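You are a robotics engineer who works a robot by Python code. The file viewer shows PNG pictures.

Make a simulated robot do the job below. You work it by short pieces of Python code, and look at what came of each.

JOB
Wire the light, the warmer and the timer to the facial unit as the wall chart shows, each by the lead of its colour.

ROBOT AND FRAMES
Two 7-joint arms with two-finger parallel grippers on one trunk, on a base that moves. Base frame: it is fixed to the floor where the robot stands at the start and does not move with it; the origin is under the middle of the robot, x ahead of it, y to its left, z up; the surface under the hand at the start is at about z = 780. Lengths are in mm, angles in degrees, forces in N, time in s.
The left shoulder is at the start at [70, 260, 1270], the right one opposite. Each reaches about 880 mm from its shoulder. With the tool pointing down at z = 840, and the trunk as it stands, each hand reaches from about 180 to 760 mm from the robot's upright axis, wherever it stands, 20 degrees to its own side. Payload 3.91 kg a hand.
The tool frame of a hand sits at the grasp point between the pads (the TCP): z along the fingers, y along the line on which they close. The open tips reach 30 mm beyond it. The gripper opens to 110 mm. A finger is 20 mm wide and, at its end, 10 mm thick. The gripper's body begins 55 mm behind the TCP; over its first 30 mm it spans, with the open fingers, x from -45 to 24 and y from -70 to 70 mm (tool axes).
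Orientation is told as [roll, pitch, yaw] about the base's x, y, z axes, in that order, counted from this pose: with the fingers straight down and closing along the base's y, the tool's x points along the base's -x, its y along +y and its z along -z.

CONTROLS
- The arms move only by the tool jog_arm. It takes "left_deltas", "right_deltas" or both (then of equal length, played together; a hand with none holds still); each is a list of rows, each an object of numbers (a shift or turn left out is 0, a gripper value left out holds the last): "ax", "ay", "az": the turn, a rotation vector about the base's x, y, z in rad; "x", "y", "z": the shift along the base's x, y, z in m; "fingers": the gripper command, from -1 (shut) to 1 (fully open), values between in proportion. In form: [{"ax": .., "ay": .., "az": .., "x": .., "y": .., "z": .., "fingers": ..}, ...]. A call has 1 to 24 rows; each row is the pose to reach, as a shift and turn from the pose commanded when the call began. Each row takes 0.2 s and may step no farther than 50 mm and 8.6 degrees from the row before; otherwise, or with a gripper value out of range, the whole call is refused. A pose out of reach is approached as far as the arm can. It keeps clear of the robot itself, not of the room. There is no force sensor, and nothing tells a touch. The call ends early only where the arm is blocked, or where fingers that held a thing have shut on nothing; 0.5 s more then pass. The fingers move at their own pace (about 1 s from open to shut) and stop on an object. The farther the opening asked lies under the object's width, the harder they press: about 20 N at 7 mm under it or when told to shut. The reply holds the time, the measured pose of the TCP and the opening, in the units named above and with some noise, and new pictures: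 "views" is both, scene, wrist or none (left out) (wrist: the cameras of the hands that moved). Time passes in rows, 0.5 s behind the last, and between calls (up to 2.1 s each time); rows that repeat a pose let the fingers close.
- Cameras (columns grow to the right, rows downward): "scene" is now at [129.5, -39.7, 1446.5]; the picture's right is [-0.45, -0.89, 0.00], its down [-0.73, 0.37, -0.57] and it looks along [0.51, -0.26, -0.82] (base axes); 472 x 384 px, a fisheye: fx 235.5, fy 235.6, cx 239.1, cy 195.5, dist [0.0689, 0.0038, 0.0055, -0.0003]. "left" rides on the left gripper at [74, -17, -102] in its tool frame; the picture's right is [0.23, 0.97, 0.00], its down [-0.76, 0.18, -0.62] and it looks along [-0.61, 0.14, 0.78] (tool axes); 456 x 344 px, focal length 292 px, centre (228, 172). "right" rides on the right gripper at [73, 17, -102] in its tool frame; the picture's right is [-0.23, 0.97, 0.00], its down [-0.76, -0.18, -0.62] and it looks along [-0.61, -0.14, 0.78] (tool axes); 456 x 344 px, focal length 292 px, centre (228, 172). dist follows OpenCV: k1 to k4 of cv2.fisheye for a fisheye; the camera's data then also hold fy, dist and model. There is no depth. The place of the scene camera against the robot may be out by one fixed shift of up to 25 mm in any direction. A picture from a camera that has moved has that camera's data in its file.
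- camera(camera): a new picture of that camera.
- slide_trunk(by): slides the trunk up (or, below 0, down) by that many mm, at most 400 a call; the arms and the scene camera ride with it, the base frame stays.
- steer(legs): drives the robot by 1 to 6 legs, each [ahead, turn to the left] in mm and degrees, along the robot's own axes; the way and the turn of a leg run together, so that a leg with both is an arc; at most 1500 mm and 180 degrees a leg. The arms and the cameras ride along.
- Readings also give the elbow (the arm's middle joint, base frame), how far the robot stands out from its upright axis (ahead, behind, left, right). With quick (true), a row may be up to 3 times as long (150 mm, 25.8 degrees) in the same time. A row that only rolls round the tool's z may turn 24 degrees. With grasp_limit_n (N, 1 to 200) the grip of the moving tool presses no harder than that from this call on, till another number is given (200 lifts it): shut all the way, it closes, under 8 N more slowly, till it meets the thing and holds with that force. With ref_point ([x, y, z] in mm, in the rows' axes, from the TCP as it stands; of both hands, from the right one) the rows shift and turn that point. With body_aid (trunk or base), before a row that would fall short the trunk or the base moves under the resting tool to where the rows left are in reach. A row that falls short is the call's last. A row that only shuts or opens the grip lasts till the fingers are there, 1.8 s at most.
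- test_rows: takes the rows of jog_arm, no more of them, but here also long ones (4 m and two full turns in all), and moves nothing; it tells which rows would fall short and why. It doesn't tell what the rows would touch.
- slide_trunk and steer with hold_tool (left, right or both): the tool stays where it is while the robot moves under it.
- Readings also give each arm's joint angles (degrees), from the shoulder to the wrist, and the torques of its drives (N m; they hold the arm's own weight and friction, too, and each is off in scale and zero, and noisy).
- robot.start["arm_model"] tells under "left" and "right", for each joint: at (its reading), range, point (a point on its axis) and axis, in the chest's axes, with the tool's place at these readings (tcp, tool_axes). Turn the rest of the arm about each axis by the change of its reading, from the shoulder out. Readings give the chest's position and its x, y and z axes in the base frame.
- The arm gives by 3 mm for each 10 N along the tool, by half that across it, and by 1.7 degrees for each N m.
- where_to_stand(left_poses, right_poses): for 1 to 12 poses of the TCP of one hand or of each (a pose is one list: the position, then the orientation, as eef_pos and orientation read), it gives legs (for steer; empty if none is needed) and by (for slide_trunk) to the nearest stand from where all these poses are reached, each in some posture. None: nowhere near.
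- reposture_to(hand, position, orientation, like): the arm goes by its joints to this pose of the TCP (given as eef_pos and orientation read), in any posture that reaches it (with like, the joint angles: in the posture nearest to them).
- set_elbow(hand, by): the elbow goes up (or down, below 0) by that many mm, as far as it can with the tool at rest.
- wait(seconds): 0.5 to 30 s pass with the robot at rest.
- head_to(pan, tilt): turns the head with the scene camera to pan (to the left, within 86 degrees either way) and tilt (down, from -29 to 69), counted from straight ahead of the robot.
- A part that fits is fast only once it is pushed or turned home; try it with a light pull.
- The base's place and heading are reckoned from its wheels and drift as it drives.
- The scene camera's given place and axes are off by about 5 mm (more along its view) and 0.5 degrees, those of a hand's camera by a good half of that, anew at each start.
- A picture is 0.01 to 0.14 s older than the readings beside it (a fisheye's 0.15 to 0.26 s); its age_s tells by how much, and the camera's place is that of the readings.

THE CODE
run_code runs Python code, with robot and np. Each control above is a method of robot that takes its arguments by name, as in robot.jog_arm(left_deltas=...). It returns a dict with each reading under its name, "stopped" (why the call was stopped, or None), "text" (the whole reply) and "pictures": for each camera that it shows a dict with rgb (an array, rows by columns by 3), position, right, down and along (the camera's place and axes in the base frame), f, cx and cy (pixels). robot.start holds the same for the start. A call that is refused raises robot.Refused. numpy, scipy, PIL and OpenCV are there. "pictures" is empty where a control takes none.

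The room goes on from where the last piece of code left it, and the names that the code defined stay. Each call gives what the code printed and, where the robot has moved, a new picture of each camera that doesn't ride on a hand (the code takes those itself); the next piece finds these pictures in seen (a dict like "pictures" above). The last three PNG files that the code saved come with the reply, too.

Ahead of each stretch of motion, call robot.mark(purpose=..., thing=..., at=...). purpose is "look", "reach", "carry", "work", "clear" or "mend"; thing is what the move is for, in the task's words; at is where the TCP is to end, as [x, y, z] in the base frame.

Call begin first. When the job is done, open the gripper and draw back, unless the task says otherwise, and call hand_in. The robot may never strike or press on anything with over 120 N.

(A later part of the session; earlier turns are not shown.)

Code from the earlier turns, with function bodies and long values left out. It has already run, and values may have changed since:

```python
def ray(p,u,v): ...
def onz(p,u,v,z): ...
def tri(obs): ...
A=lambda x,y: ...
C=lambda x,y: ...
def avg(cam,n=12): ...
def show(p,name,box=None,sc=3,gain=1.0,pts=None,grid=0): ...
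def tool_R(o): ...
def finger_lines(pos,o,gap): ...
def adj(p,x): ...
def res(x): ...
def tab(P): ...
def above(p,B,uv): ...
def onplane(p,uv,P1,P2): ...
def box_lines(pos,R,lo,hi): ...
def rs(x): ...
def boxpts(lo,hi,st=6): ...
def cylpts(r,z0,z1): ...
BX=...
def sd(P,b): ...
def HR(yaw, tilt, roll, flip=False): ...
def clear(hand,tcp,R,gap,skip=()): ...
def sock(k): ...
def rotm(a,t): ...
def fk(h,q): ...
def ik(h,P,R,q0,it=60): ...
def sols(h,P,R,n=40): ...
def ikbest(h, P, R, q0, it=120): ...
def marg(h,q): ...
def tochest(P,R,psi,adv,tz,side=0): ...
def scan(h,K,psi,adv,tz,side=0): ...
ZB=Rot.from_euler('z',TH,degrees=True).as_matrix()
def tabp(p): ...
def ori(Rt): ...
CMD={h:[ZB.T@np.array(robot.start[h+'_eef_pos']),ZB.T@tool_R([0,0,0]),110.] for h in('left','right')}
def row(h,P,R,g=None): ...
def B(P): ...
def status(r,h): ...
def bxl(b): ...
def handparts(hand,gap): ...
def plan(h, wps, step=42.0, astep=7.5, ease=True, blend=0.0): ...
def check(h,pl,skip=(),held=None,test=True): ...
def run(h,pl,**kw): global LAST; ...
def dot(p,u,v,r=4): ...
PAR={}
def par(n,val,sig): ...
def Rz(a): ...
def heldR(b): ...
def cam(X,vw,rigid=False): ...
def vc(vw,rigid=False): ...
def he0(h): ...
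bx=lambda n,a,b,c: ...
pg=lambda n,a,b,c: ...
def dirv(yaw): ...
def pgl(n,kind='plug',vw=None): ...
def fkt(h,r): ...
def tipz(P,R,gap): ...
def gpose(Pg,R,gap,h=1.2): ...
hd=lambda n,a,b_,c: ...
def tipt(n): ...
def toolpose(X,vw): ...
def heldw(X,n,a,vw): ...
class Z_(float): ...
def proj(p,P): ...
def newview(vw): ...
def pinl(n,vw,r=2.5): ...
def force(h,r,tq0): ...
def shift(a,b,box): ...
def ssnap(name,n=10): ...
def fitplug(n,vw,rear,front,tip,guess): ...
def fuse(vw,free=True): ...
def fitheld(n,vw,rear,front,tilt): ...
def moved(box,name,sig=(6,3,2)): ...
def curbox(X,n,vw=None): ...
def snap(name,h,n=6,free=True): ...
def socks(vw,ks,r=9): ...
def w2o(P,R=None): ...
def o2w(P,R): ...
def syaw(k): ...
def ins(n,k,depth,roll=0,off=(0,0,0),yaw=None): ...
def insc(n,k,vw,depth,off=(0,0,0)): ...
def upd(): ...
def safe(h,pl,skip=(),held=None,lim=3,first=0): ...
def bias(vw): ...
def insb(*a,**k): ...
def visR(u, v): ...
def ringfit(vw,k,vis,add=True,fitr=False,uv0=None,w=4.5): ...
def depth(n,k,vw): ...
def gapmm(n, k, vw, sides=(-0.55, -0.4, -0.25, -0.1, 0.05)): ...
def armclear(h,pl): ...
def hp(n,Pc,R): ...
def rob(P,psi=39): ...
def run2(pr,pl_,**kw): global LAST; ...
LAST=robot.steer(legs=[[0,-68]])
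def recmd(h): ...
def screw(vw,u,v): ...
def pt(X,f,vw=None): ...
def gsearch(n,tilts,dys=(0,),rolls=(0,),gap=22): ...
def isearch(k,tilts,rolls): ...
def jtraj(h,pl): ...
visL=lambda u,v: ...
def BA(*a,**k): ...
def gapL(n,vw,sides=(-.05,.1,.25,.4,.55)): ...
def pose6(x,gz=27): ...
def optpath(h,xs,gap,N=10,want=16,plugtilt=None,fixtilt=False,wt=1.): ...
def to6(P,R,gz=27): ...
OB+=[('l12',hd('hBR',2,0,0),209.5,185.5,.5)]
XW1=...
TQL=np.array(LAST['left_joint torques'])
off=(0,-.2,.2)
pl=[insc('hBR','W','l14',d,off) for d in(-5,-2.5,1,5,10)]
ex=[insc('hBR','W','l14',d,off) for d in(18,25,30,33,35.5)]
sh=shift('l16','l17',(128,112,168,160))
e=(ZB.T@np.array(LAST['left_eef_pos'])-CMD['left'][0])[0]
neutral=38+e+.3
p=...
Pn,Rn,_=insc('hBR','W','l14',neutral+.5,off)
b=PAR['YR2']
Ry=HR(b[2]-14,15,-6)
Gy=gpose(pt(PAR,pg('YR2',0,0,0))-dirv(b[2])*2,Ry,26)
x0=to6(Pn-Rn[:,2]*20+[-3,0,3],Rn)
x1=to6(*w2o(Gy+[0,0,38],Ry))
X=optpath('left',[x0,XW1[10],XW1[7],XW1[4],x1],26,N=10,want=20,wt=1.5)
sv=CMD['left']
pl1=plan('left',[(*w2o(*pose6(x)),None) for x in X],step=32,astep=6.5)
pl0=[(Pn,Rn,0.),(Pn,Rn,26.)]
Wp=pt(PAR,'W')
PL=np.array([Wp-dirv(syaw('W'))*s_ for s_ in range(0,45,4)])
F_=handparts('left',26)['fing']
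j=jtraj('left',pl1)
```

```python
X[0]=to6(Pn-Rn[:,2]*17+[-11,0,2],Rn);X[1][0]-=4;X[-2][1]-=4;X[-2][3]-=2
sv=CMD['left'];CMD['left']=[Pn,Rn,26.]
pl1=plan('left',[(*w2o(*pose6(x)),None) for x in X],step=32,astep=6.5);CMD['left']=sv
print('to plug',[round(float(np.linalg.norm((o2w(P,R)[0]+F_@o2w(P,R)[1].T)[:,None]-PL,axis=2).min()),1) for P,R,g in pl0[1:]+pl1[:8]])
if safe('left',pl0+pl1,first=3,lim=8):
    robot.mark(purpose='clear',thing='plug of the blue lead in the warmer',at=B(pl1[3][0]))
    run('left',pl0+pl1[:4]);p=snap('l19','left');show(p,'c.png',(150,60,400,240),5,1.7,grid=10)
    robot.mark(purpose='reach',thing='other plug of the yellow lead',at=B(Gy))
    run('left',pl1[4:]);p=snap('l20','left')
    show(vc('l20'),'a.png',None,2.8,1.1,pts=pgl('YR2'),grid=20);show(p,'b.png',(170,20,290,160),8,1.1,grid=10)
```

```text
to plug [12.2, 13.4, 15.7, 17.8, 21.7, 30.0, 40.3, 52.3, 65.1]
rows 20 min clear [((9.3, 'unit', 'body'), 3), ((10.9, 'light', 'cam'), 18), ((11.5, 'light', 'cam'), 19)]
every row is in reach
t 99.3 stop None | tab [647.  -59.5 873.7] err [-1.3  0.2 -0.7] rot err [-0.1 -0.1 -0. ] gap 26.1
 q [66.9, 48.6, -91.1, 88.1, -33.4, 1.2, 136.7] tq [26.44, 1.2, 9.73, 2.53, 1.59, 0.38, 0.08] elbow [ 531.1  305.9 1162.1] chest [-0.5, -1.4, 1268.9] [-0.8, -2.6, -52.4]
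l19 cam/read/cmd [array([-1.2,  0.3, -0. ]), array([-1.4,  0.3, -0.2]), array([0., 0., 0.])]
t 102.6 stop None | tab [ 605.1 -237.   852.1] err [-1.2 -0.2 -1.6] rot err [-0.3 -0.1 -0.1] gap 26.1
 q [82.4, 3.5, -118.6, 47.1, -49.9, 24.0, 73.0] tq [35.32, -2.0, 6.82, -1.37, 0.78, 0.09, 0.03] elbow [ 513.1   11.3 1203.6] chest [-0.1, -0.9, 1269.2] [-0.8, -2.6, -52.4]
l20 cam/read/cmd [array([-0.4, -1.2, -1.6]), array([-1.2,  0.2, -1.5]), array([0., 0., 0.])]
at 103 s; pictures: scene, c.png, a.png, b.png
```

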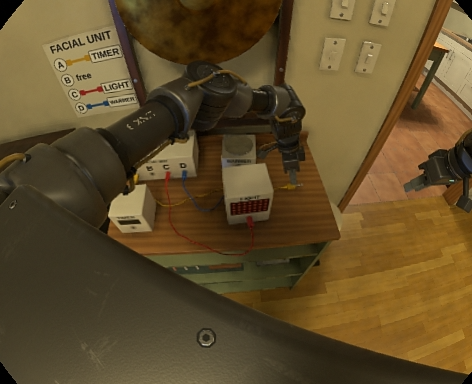

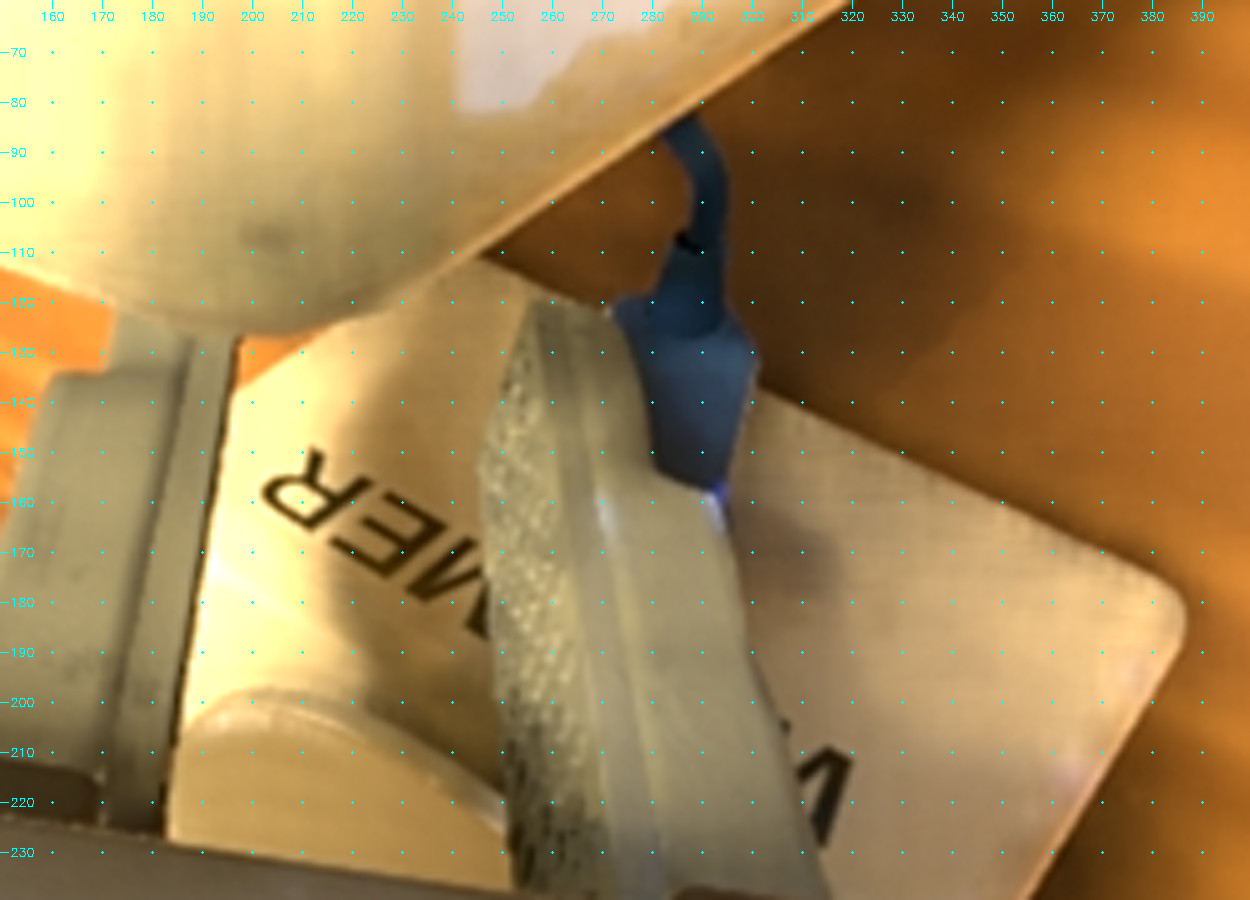

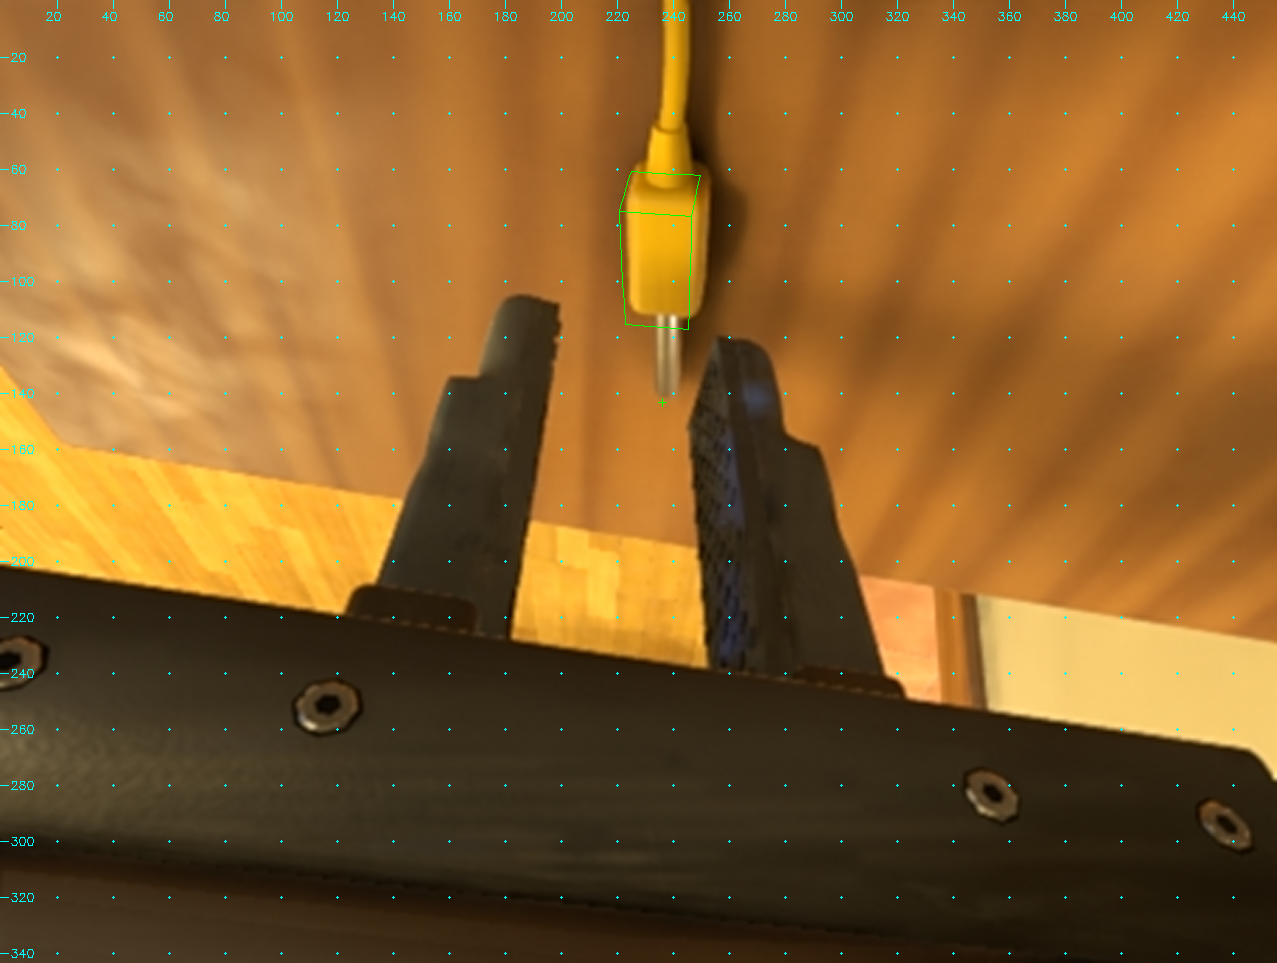

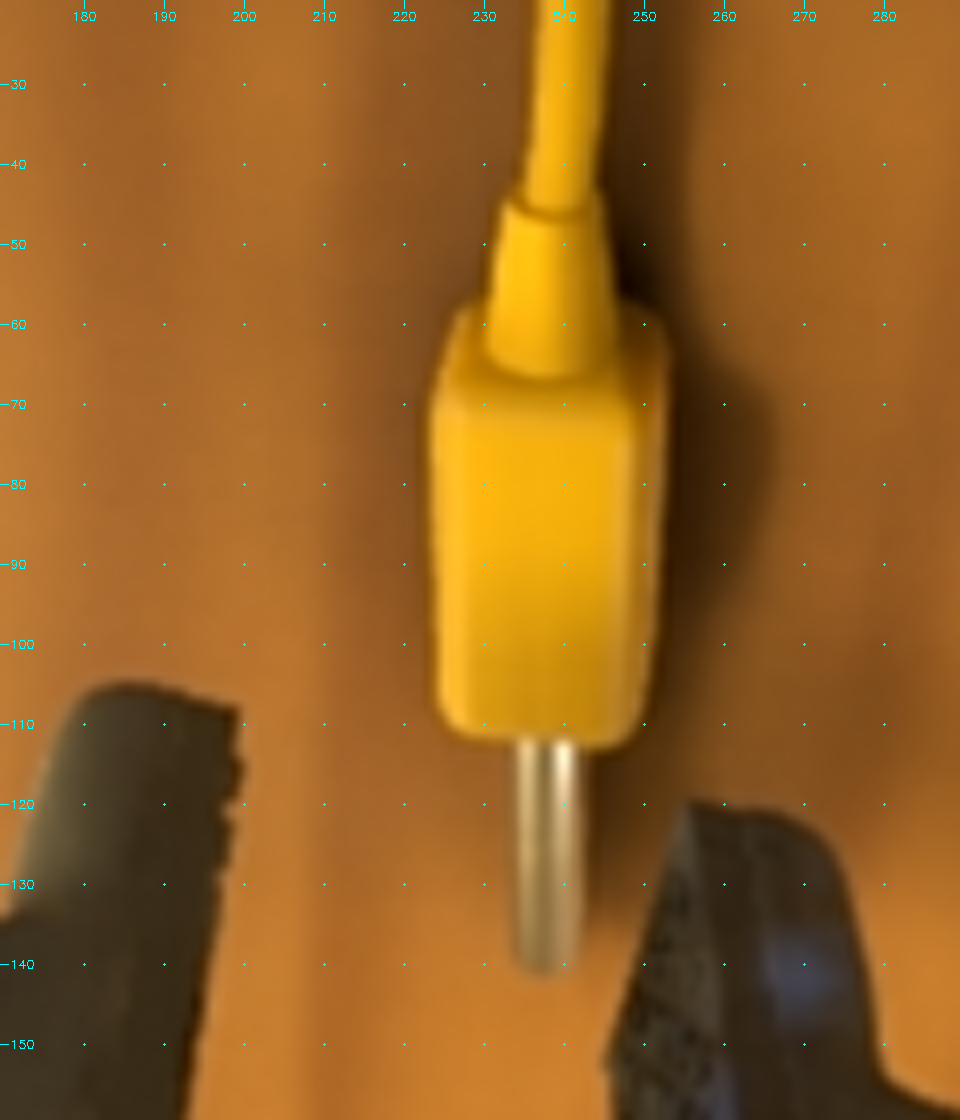

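```python
fitplug('YR3','l20',(236.5,69.5),(236.5,112),(238,140),(602,-247,-86))
b=PAR['YR3'];Pb=pt(PAR,pg('YR3',0,0,0))-dirv(b[2])*1.8
R1=HR(b[2]-13,15,-6);G1=gpose(Pb+[1,0,0],R1,26,1.8);R2=HR(b[2]-18,15,-1);G2=gpose(Pb+[7,-1,0],R2,16,1.2)
pl=plan('left',[(*w2o(G1,R1),26)],step=16,ease=False)+[(*w2o((G1+G2)/2+[0,0,.3],HR(b[2]-15,15,-3.5)),20),(*w2o(G2,R2),20),(*w2o(G2,R2),0)]
if safe('left',pl,skip=('table',),lim=7):
    run('left',pl);p=snap('l21','left');show(p,'a.png',None,2,1.1,grid=20);show(p,'b.png',(180,80,270,200),9,1.3,grid=10)
    c=ssnap('s12');show(c,'c.png',(100,150,300,265),6.5,1.5,grid=10)
```

```text
YR3 [603.52, -244.5, -85.72] +- [0.2 0.3 0.5]
rms ..0.5, 'l14': 0.4, 'l15': 0.6, 'l20': 0.4}
rows 6 min clear [((11.9, 'light', 'cam'), 0), ((12.3, 'light', 'cam'), 1), ((12.7, 'light', 'cam'), 2)]
every row is in reach
t 104.4 stop None | tab [ 612.9 -235.   813.4] err [ 0.3 -0.7 -0.6] rot err [-0.   0.3  0.2] gap 13.9
 q [79.3, 1.9, -124.1, 44.4, -42.8, 22.2, 70.6] tq [34.52, -2.55, 6.02, -1.96, 0.73, 0.07, -0.03] elbow [ 500.9    8.1 1182.3] chest [-1.2, -1.0, 1270.3] [-0.8, -2.6, -52.4]
l21 cam/read/cmd [array([-1.3, -1.3, -0.7]), array([ 0.3, -0.6, -0.1]), array([0., 0., 0.])]
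at 104 s; pictures: scene, a.png, b.png, c.png
```

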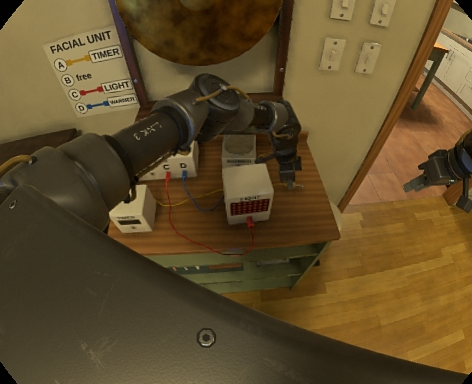

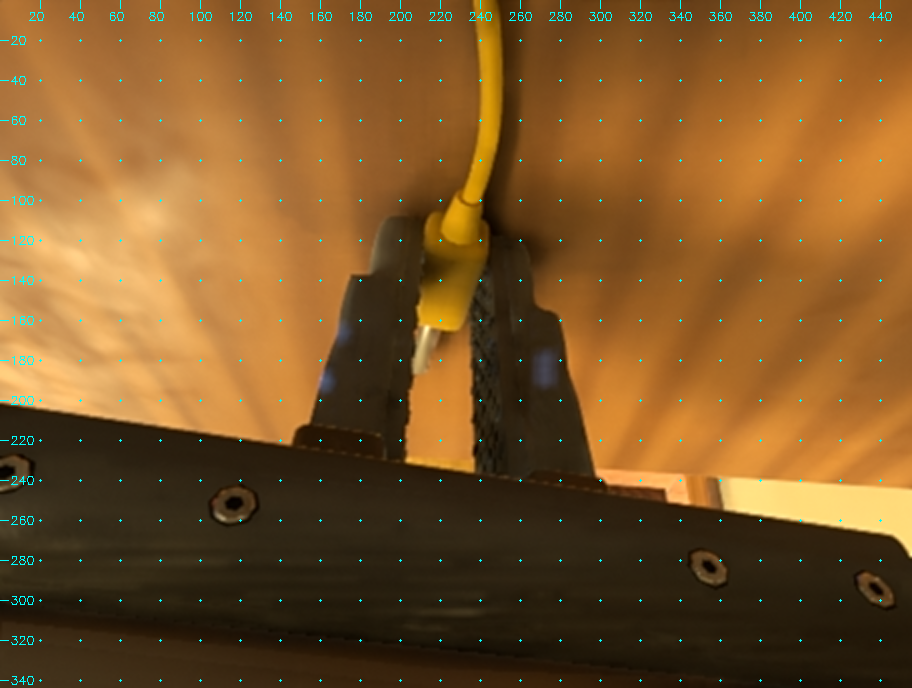

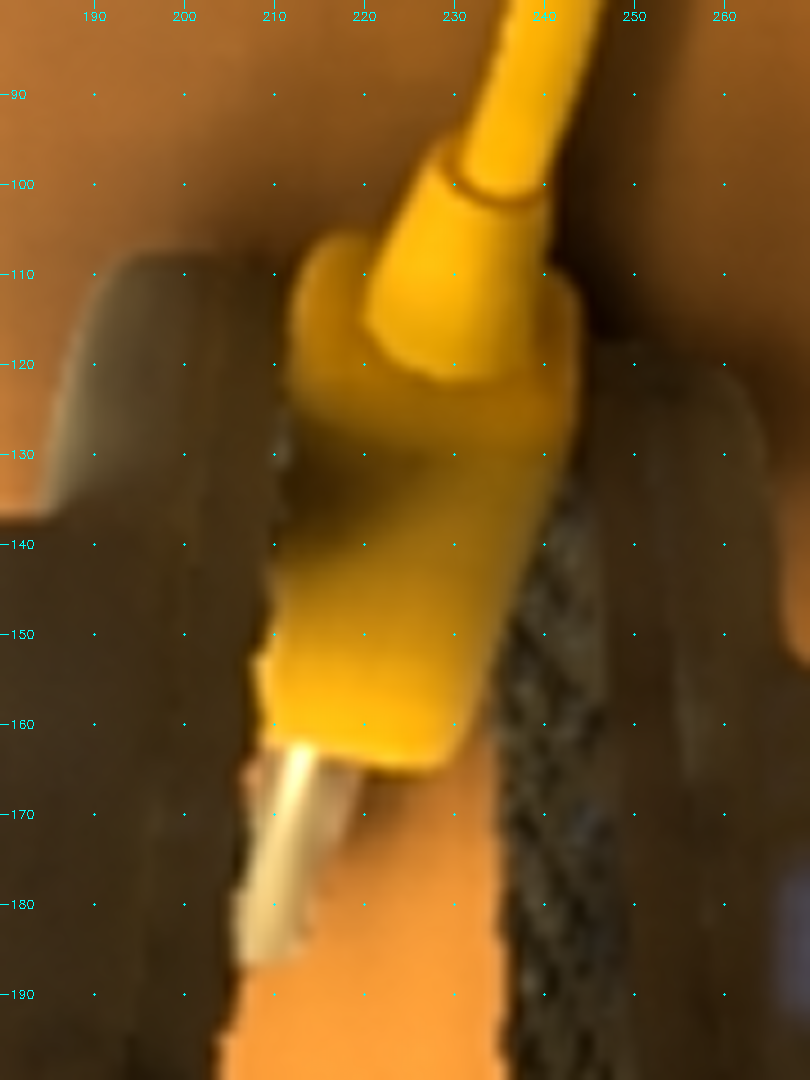

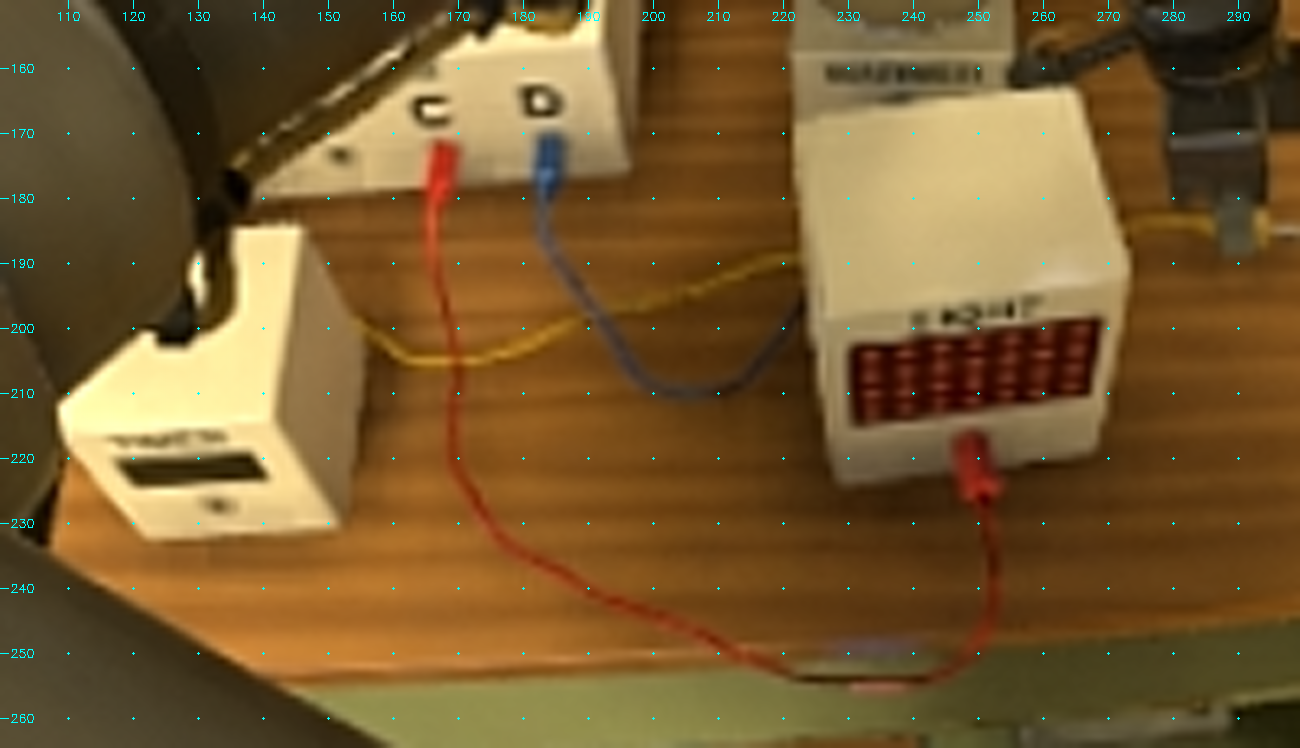

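```python
fitheld('hYR','l21',(227,126.5),(216.7,163.6),15);OB+=[('l21',hd('hYR',2,0,0),208.9,185.3,.5)]
he0('left');BA(verbose=['hYR']);upd()
xb=to6(CMD['left'][0]+[0,0,15],CMD['left'][1])
XA=optpath('left',[xb,(618,-205,850,-82,15,-6),(630,-145,880,-62,15,-5),(632,-60,885,-50,15,-5),(615,40,880,-45,15,-8)],16,N=10,want=20,plugtilt=15,wt=1.5);print(XA.round())
for roll in(-15,-22,-28):
    xt=to6(*ins('hYR','T',-14,roll,(0,-8,4)))
    X=list(XA)+[(540,115,865,-38,15,-12),(440,175,845,-24,15,roll),xt]
    pl=plan('left',[(*w2o(*pose6(x)),None) for x in X],step=36,astep=6.5,blend=.6)
    ex=[ins('hYR','T',d,roll)+(0,) for d in(-4,15,31)]
    print(roll,jtraj('left',pl+ex),armclear('left',pl+ex)[0]);safe('left',pl+ex,held=16,skip=('timer',))
```

```text
hYR [-1.64, -0.17, 26.64, 14.94, 0.32, 0.32] +- [0.6 0.2 0.8 0.3 0.3 0.9]
rms ..0.3, 'l15': 0.4, 'l20': 0.3, 'l21': 0.4}
[[ 610. -244.  803. -104.   15.   -1.]
 [ 620. -232.  823.  -98.   14.   -1.]
 [ 627. -218.  843.  -93.   14.   -1.]
 [ 631. -200.  859.  -88.   13.   -1.]
 [ 633. -175.  870.  -82.   13.   -0.]
 [ 634. -147.  876.  -77.   14.   -1.]
 [ 635. -117.  880.  -72.   14.   -1.]
 [ 634.  -86.  881.  -66.   14.   -2.]
 [ 633.  -55.  882.  -61.   14.   -4.]
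 [ 629.  -23.  882.  -56.   14.   -5.]
 [ 623.    8.  881.  -50.   15.   -7.]
 [ 615.   40.  880.  -45.   15.   -8.]]
-15 step 9 margin (7, 4) end [  61.   94. -122.  129.  -10.  -30.  126.] (78, 'shelf', 0)
rows 24 min clear [((10.8, 'light', 'rail'), 3), ((12.8, 'timer', 'rail'), 23), ((17.2, 'table', 'fing'), 0)]
every row is in reach
-22 step 9 margin (10, 4) end [  60.   95. -125.  126.   -2.  -20.  122.] (78, 'shelf', 0)
rows 24 min clear [((8.6, 'timer', 'motor'), 23), ((10.8, 'light', 'rail'), 3), ((13.3, 'timer', 'rail'), 16)]
every row is in reach
-28 step 9 margin (13, 4) end [  58.   96. -127.  123.    5.  -12.  120.] (78, 'shelf', 0)
rows 24 min clear [((4.6, 'timer', 'rail'), 16), ((5.7, 'timer', 'motor'), 23), ((8.5, 'timer', 'rail'), 15)]
every row is in reach
at 104 s; pictures: scene
```

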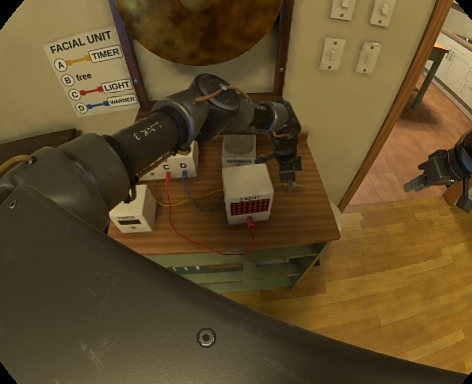

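```python
ROLL=-17
robot.mark(purpose='carry',thing='plug of the yellow lead to the timer',at=B(ins('hYR','T',0,ROLL)[0]))
pl=plan('left',[(*w2o(*pose6(x)),None) for x in list(XA)+[(540,112,868,-38,15,-11)]],step=34,astep=6.5,blend=.4)
if safe('left',pl,held=16,lim=8):
    run('left',pl);p=snap('l22','left');print(shift('l21','l22',(212,94,244,124)))
    show(vc('l22'),'a.png',None,2.8,1.2,pts=[pt(PAR,k) for k in 'CDW'],grid=20)
    c=ssnap('s13');show(c,'c.png',(100,140,300,265),6.5,1.5,grid=10)
```

```text
rows 15 min clear [((12.4, 'light', 'rail'), 3), ((16.3, 'table', 'fing'), 0), ((17.2, 'light', 'rail'), 4)]
every row is in reach
t 107.9 stop None | tab [536.8 122.9 892.9] err [ 0.6  0.2 -0.7] rot err [-0.4 -0.2  0.2] gap 13.9
 q [83.4, 68.9, -111.7, 122.4, -47.6, -17.6, 127.2] tq [17.87, -0.4, 8.64, 3.09, 0.89, 0.08, -0.03] elbow [ 491.5  421.  1238.8] chest [-0.0, 0.0, 1267.6] [-0.8, -2.6, -52.4]
l22 cam/read/cmd [array([ 1.4, -1. ,  0.6]), array([ 0.1,  0.5, -0.8]), array([0., 0., 0.])]
[0.87, -0.25, -0.5]
at 108 s; pictures: scene, a.png, c.png
```

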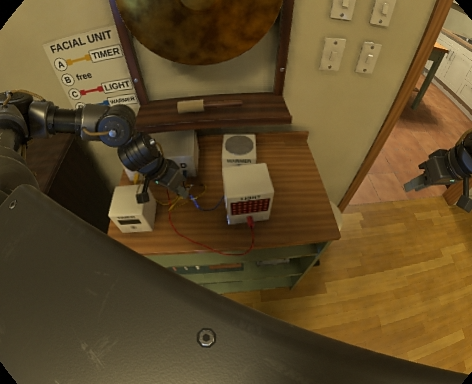

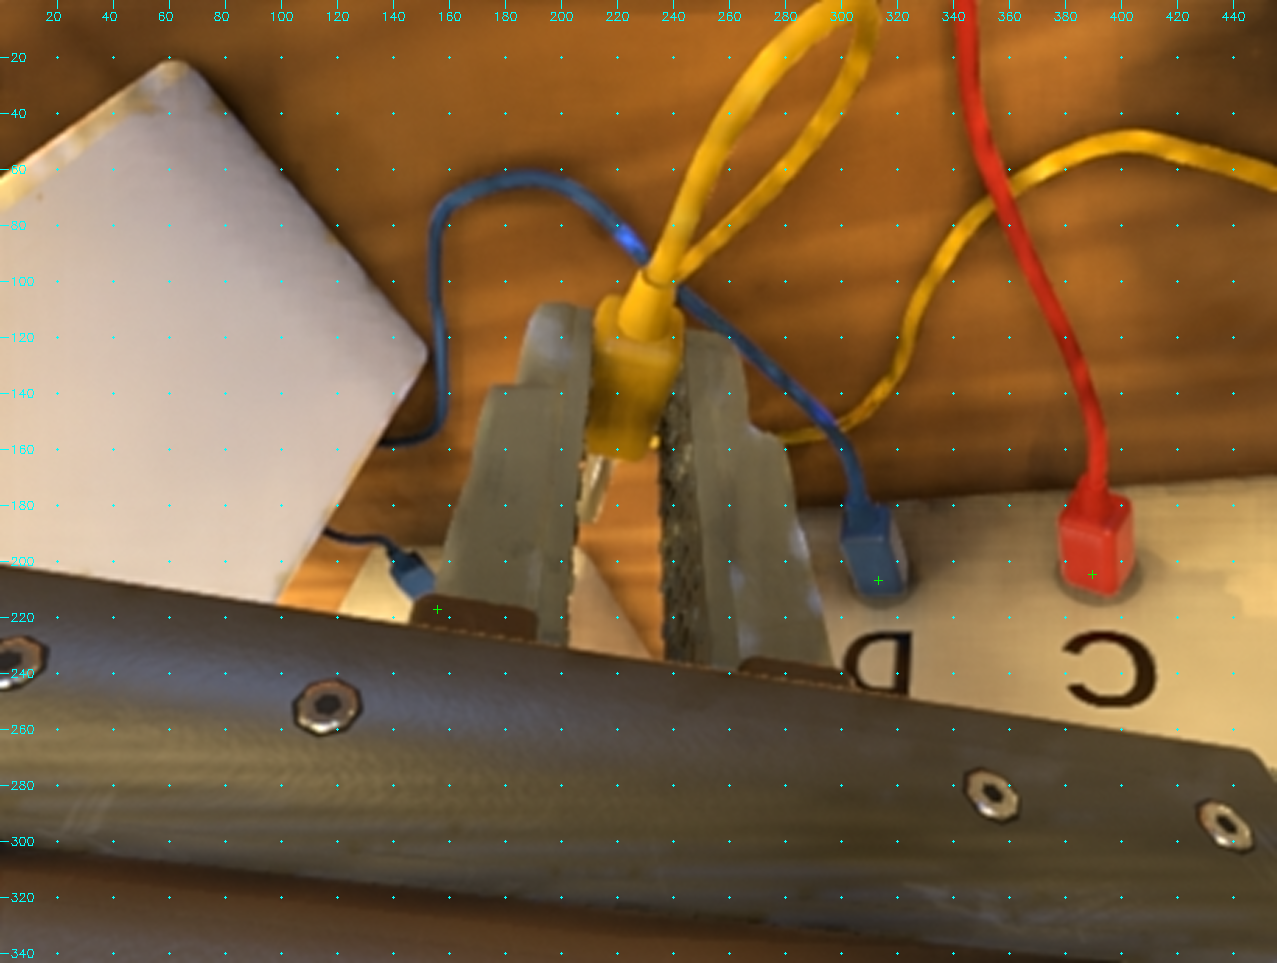

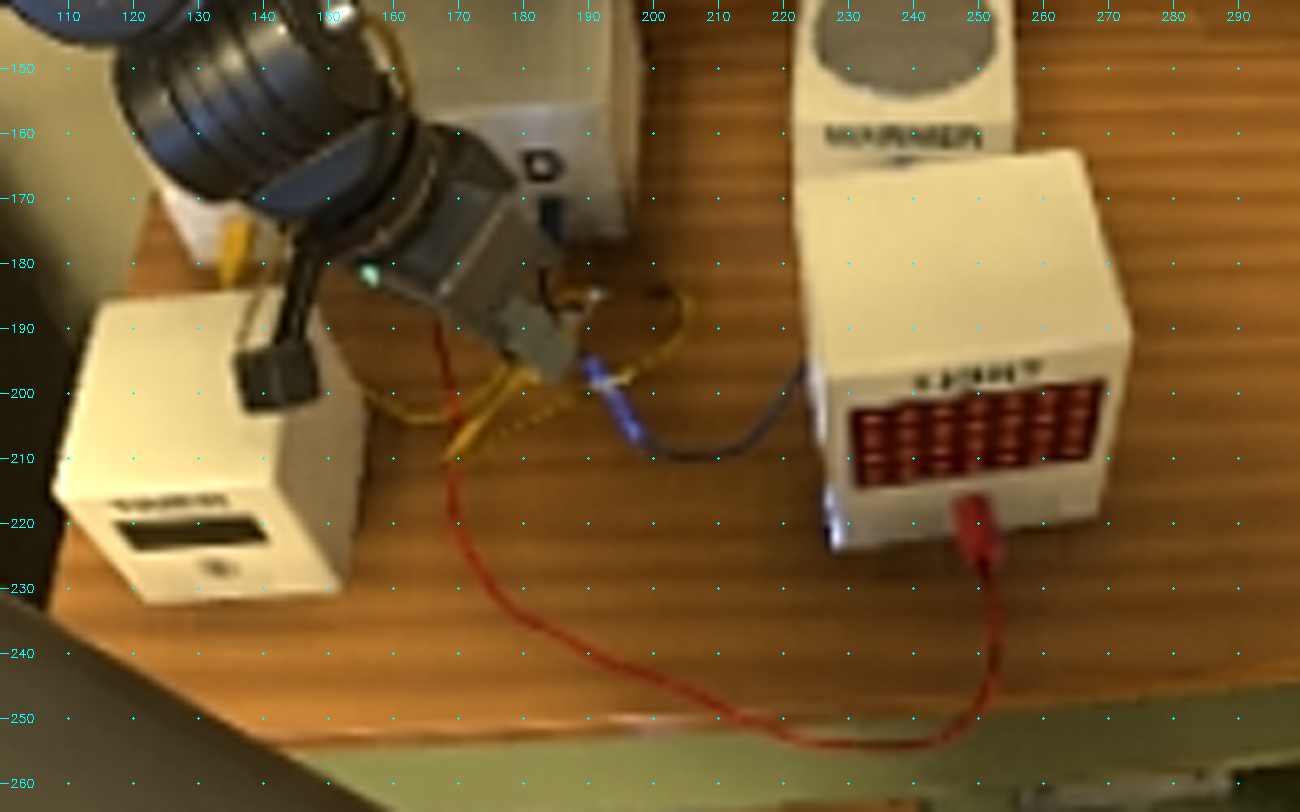

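```python
xt=to6(*ins('hYR','T',-14,ROLL,(0,-9,3)))
pl=plan('left',[(*w2o(*pose6(x)),None) for x in [(470,145,852,-30,15,-13),(418,195,835,-18,15,ROLL),xt]],step=32,astep=6.5,blend=.8)
print(jtraj('left',pl),armclear('left',pl))
if safe('left',pl,held=16,lim=10):
    run('left',pl);p=snap('l23','left');print(shift('l21','l23',(212,94,244,124)))
    show(vc('l23'),'a.png',None,2.8,1.2,pts=[pt(PAR,k) for k in 'T']+bxl(BX['timer']),grid=20);show(p,'b.png',(180,90,270,220),9,1.2,grid=10)
    c=ssnap('s14');show(c,'c.png',(100,140,300,265),6.5,1.5,grid=10)
```

```text
step 9 margin (6, 4) end [  57.   94. -128.  135.    3.  -34.  118.] ((155, 'timer', 5), array([  57.,   94., -128.,  135.,    3.,  -34.,  118.]))
rows 9 min clear [((20.7, 'timer', 'rail'), 4), ((22.0, 'timer', 'rail'), 3), ((23.6, 'timer', 'rail'), 2)]
every row is in reach
t 110.2 stop None | tab [398.5 277.6 843.5] err [-0.9  0.6  0.3] rot err [ 0.  -0.1  0.3] gap 13.9
 q [52.8, 94.0, -125.2, 134.8, 4.6, -34.1, 117.4] tq [1.96, 6.23, 4.12, 6.15, 0.89, 0.1, -0.01] elbow [ 355.3  536.  1256.5] chest [-0.1, 0.1, 1267.6] [-0.8, -2.6, -52.4]
l23 cam/read/cmd [array([-1.7, -0.8,  1.3]), array([-1.1,  0. ,  0.8]), array([0., 0., 0.])]
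[0.74, 2.25, -2.2]
at 110 s; pictures: scene, a.png, b.png, c.png
```

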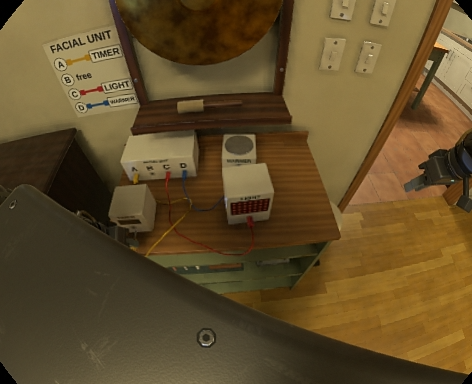

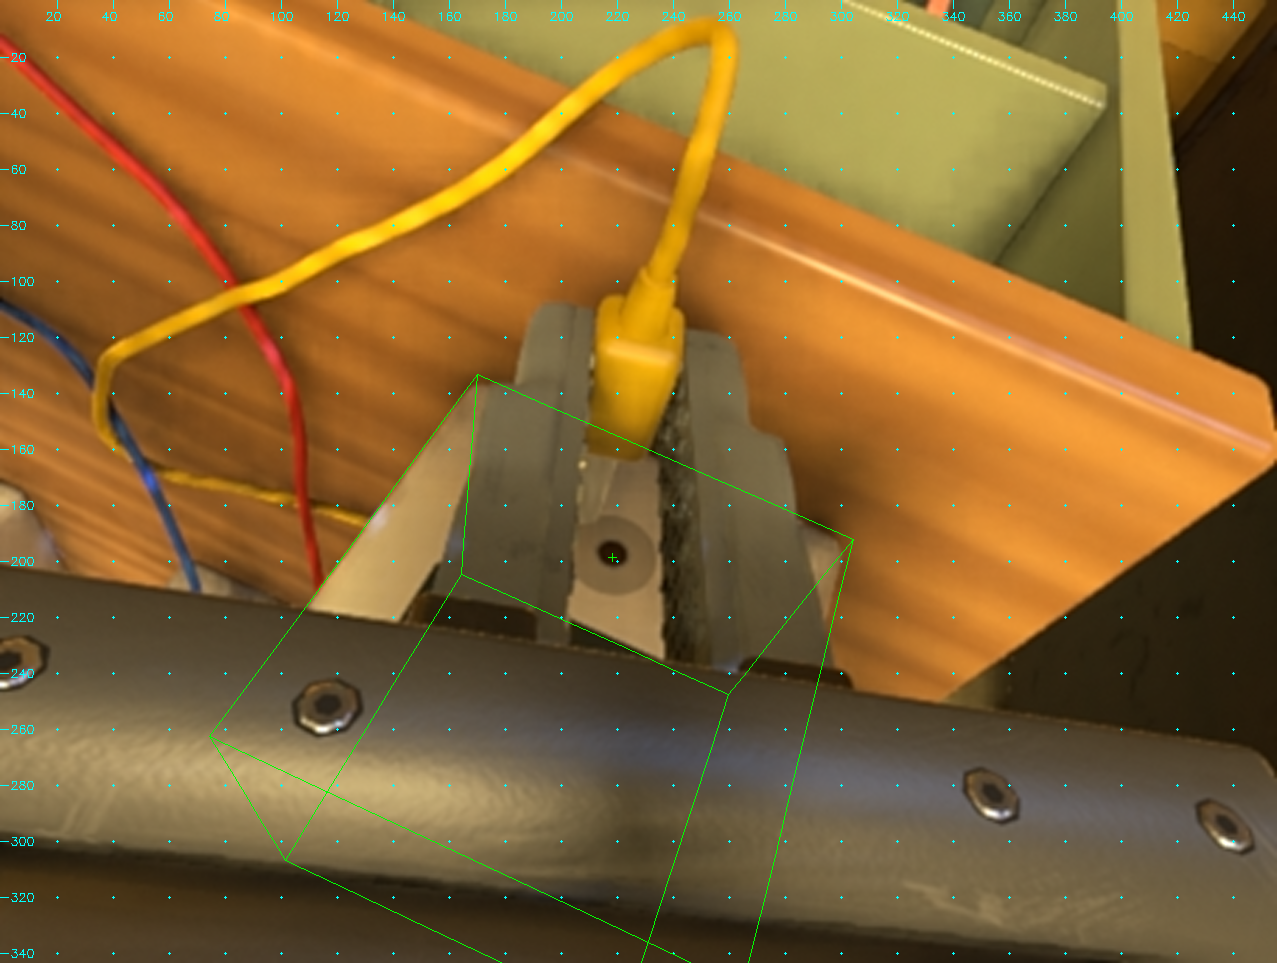

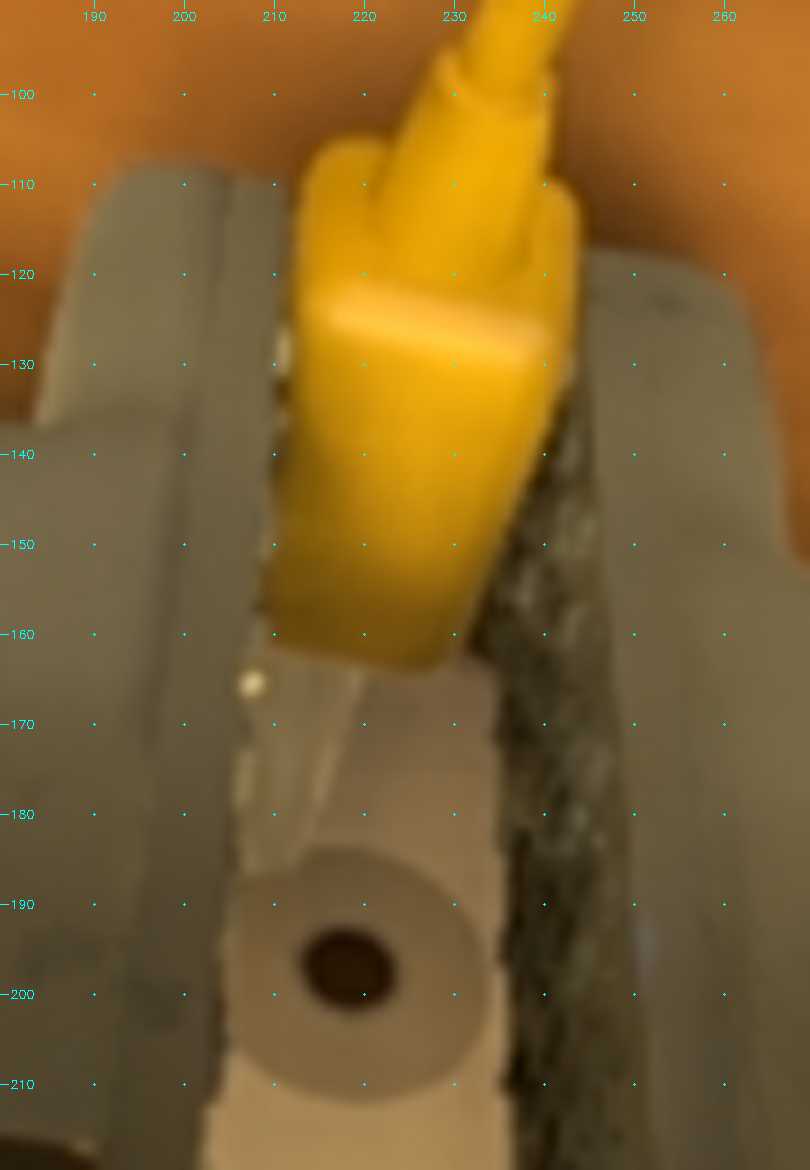

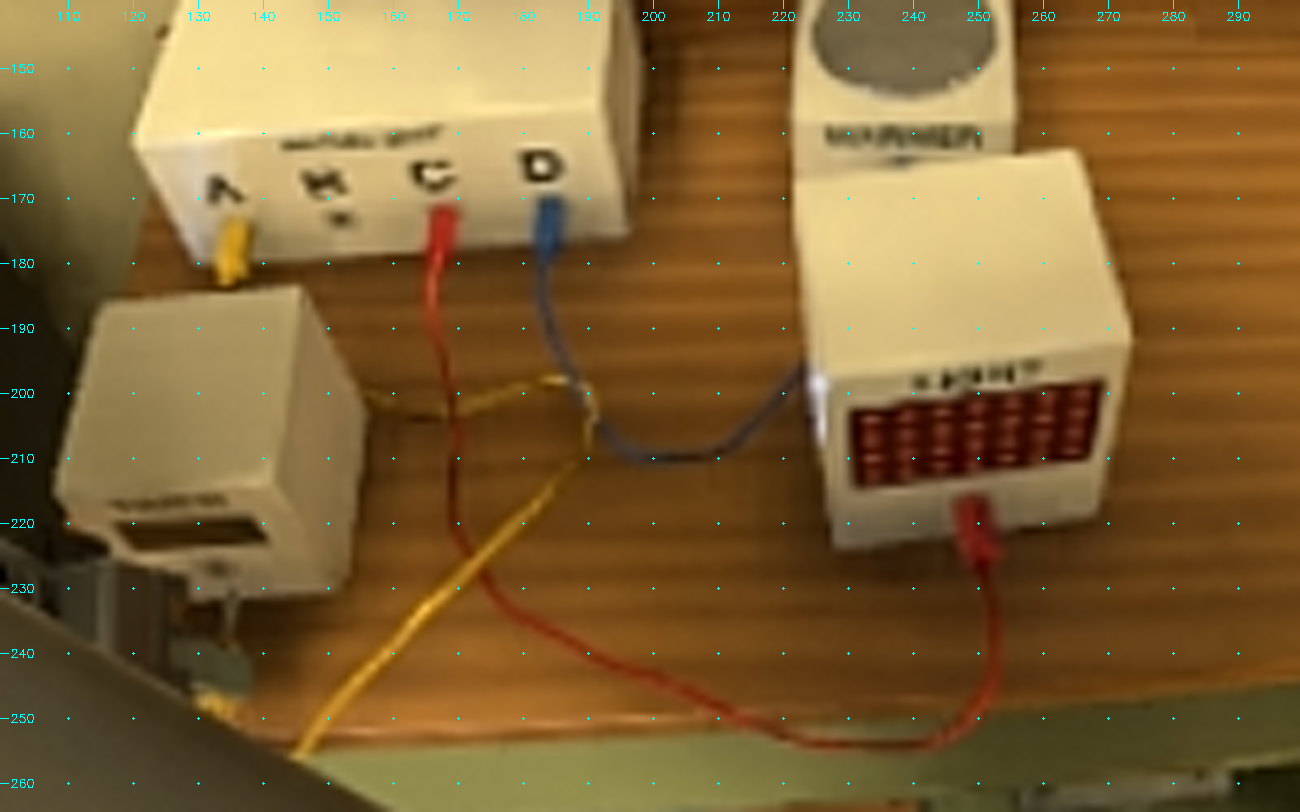

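```python
ringfit('l23','T',lambda u,v:visL(u,v) and (v>192 or u>216));he0('left');BA(verbose=['hYR','timer','dT','odo2']);print(heldw(PAR,'hYR',2,'l23')-pt(PAR,'T'));ringfit('l23','T',lambda u,v:visL(u,v) and (v>192 or u>216),False,True)
TQL=np.array(LAST['left_joint torques'])
robot.mark(purpose='work',thing='plug of the yellow lead into the timer',at=B(insc('hYR','T','l23',31)[0]))
off=(0,-.2,.5)
pl=[insc('hYR','T','l23',-9,(0,-2,1))]+[insc('hYR','T','l23',d,off) for d in(-5,-2,1,5,10)];ex=[insc('hYR','T','l23',d,off) for d in(18,25,30,33,35.5)]
if safe('left',pl+ex[:3],held=16,skip=('timer',)):
    run('left',pl);F=force('left',LAST,TQL);print(F);p=snap('l24','left',free=False)
    ringfit('l24','T',visL);BA(['n_l24']);e=heldw(PAR,'hYR',2,'l24')-pt(PAR,'T');print(e)
    show(vc('l24'),'a.png',(180,90,270,210),7,1.3,pts=[pt(PAR,'T')],grid=10)
    if F[0]<5.5 and e[0]>7 and abs(e[2])<1.5:
        run('left',ex);print(force('left',LAST,TQL));p=snap('l25','left',free=False)
        show(vc('l25'),'b.png',(100,70,330,240),5.5,1.5,pts=[pt(PAR,'T')],grid=10)
        print(heldw(PAR,'hYR',2,'l25')-pt(PAR,'T'),gapL('hYR','l25'))
        c=ssnap('s15');print('timer',shift('s14','s15',(110,181,152,196)),'light',shift('s14','s15',(228,194,272,210)))
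```

```text
l23 T n 35 shift [-0.4 -1.2] r 11.03 rms 0.1
timer [468.57, 277.26, 0.28, 108.38, 109.39, 106.44] +- [0.7 0.9 0.4 1.3 1.  1. ]
dT [0.12, -0.67, -0.12] +- [0.8 1.  0.8]
odo2 [1.05, 1.27, -0.39] +- [0.8 2.2 0.2]
hYR [-1.61, -0.17, 26.61, 14.96, 0.32, 0.32] +- [0.6 0.2 0.8 0.3 0.3 0.9]
rms ..0.4, 'l20': 0.3, 'l21': 0.4, 'l23': 0.1}
[-14.   -7.8   3.3]
l23 T n 36 shift [0.2 0. ] r 10.9 rms 0.1
rows 9 min clear [((13.0, 'timer', 'rail'), 8), ((14.7, 'timer', 'motor'), 7), ((16.2, 'timer', 'motor'), 6)]
every row is in reach
t 111.8 stop None | tab [420.8 286.9 840.7] err [-2.5  2.1  0.3] rot err [0.2 0.1 0.4] gap 13.9
 q [54.4, 94.6, -121.3, 131.4, -2.2, -30.5, 121.7] tq [5.34, 4.8, 6.16, 6.34, 1.64, 0.45, -0.09] elbow [ 357.9  532.3 1259.2] chest [-0.4, 1.1, 1268.1] [-0.8, -2.6, -52.4]
[ 2.9 -3.7 -1.8]
l24 cam/read/cmd [array([ 1.1, -0.3,  0.6]), array([0., 0., 0.])]
l24 T n 31 shift [1.6 1.2] r 11.03 rms 0.1
rms ..0.3, 'l21': 0.4, 'l23': 0.1, 'l24': 0.7}
[8.7 0.9 0.8]
t 113.3 stop None | tab [443.3 285.5 840.8] err [-5.5  0.4  0.4] rot err [0.2 0.5 0.1] gap 13.8
 q [56.2, 94.1, -117.6, 128.6, -8.6, -27.5, 125.6] tq [8.72, 5.54, 9.04, 2.18, 3.39, -0.84, -0.13] elbow [ 360.3  533.  1258. ] chest [-0.8, 0.4, 1269.1] [-0.8, -2.6, -52.4]
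[12.5 -3.2 -5.4]
l25 cam/read/cmd [array([-0.8,  1.3,  0.9]), array([0., 0., 0.])]
[30.3  0.2  0.9] ([-0.25, 1.5], 1.8)
timer [0.98, 0.25, -0.6] light [0.99, 0.0, -0.2]
at 113 s; pictures: scene, a.png, b.png
```

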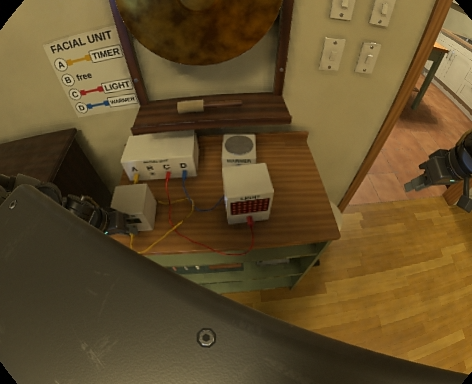

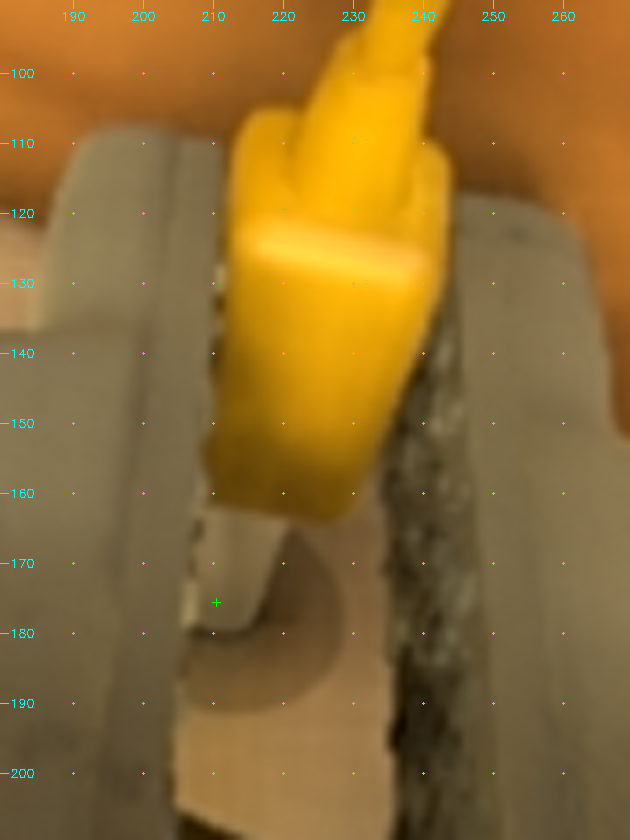

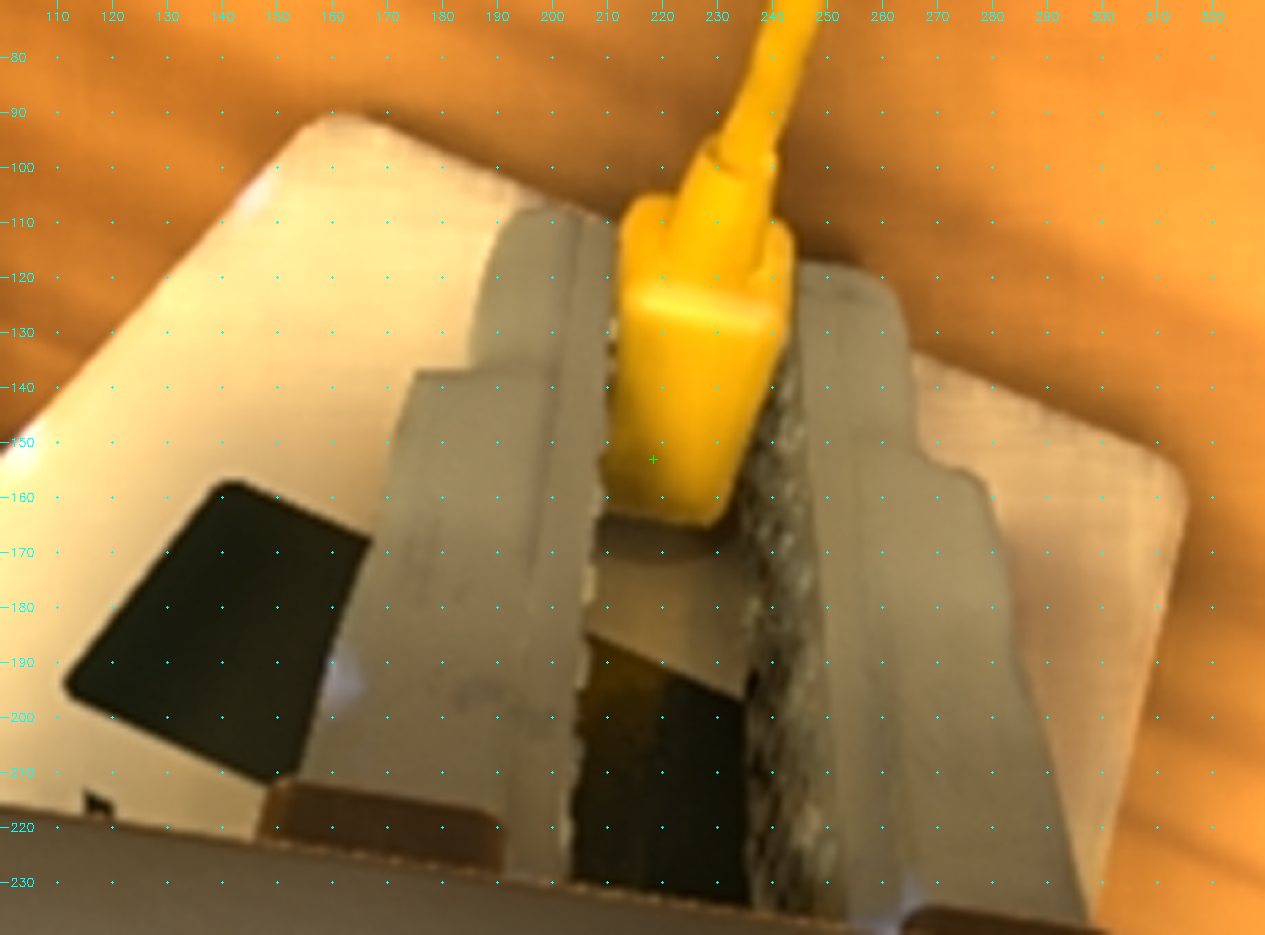

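```python
run('left',[insc('hYR','T','l23',37.5,off)]);print(force('left',LAST,TQL));p=snap('l26','left',free=False)
sh=shift('l25','l26',(210,168,232,205));print('face',sh,'plug',shift('l25','l26',(214,96,242,132)),gapL('hYR','l26'))
c=ssnap('s16',6);print('timer',shift('s14','s16',(110,181,152,196)))
e=(ZB.T@np.array(LAST['left_eef_pos'])-CMD['left'][0])[0];neutral=37.5+e+.8;print(neutral)
if abs(sh[2])<.8:
    run('left',[insc('hYR','T','l23',d,off) for d in(neutral+1,neutral-4.3)]);print(force('left',LAST,TQL));p=snap('l27','left',free=False)
    print('face',shift('l26','l27',(210,168,232,205)),'plug',shift('l26','l27',(214,96,242,132)),gapL('hYR','l27'))
show(p,'b.png',(180,90,270,210),7,1.5,grid=10)
```

```text
t 113.8 stop None | tab [445.1 285.6 840.1] err [-5.7  0.5 -0.3] rot err [0.1 0.5 0.1] gap 13.9
 q [56.3, 94.1, -117.4, 128.4, -9.0, -27.1, 125.8] tq [9.67, 6.18, 9.79, 0.86, 3.62, -1.31, -0.05] elbow [ 360.5  531.9 1259.6] chest [-1.1, 0.4, 1269.1] [-0.8, -2.6, -52.4]
[14.7 -2.1 -6. ]
l26 cam/read/cmd [array([-1.6,  0.4,  1.2]), array([0., 0., 0.])]
face [0.99, -0.5, -1.5] plug [1.0, 0.0, -0.1] ([-1.75, 0.45], 2.25)
timer [0.97, 0.25, -0.5]
32.59544320044914
at 114 s; pictures: scene, b.png
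```

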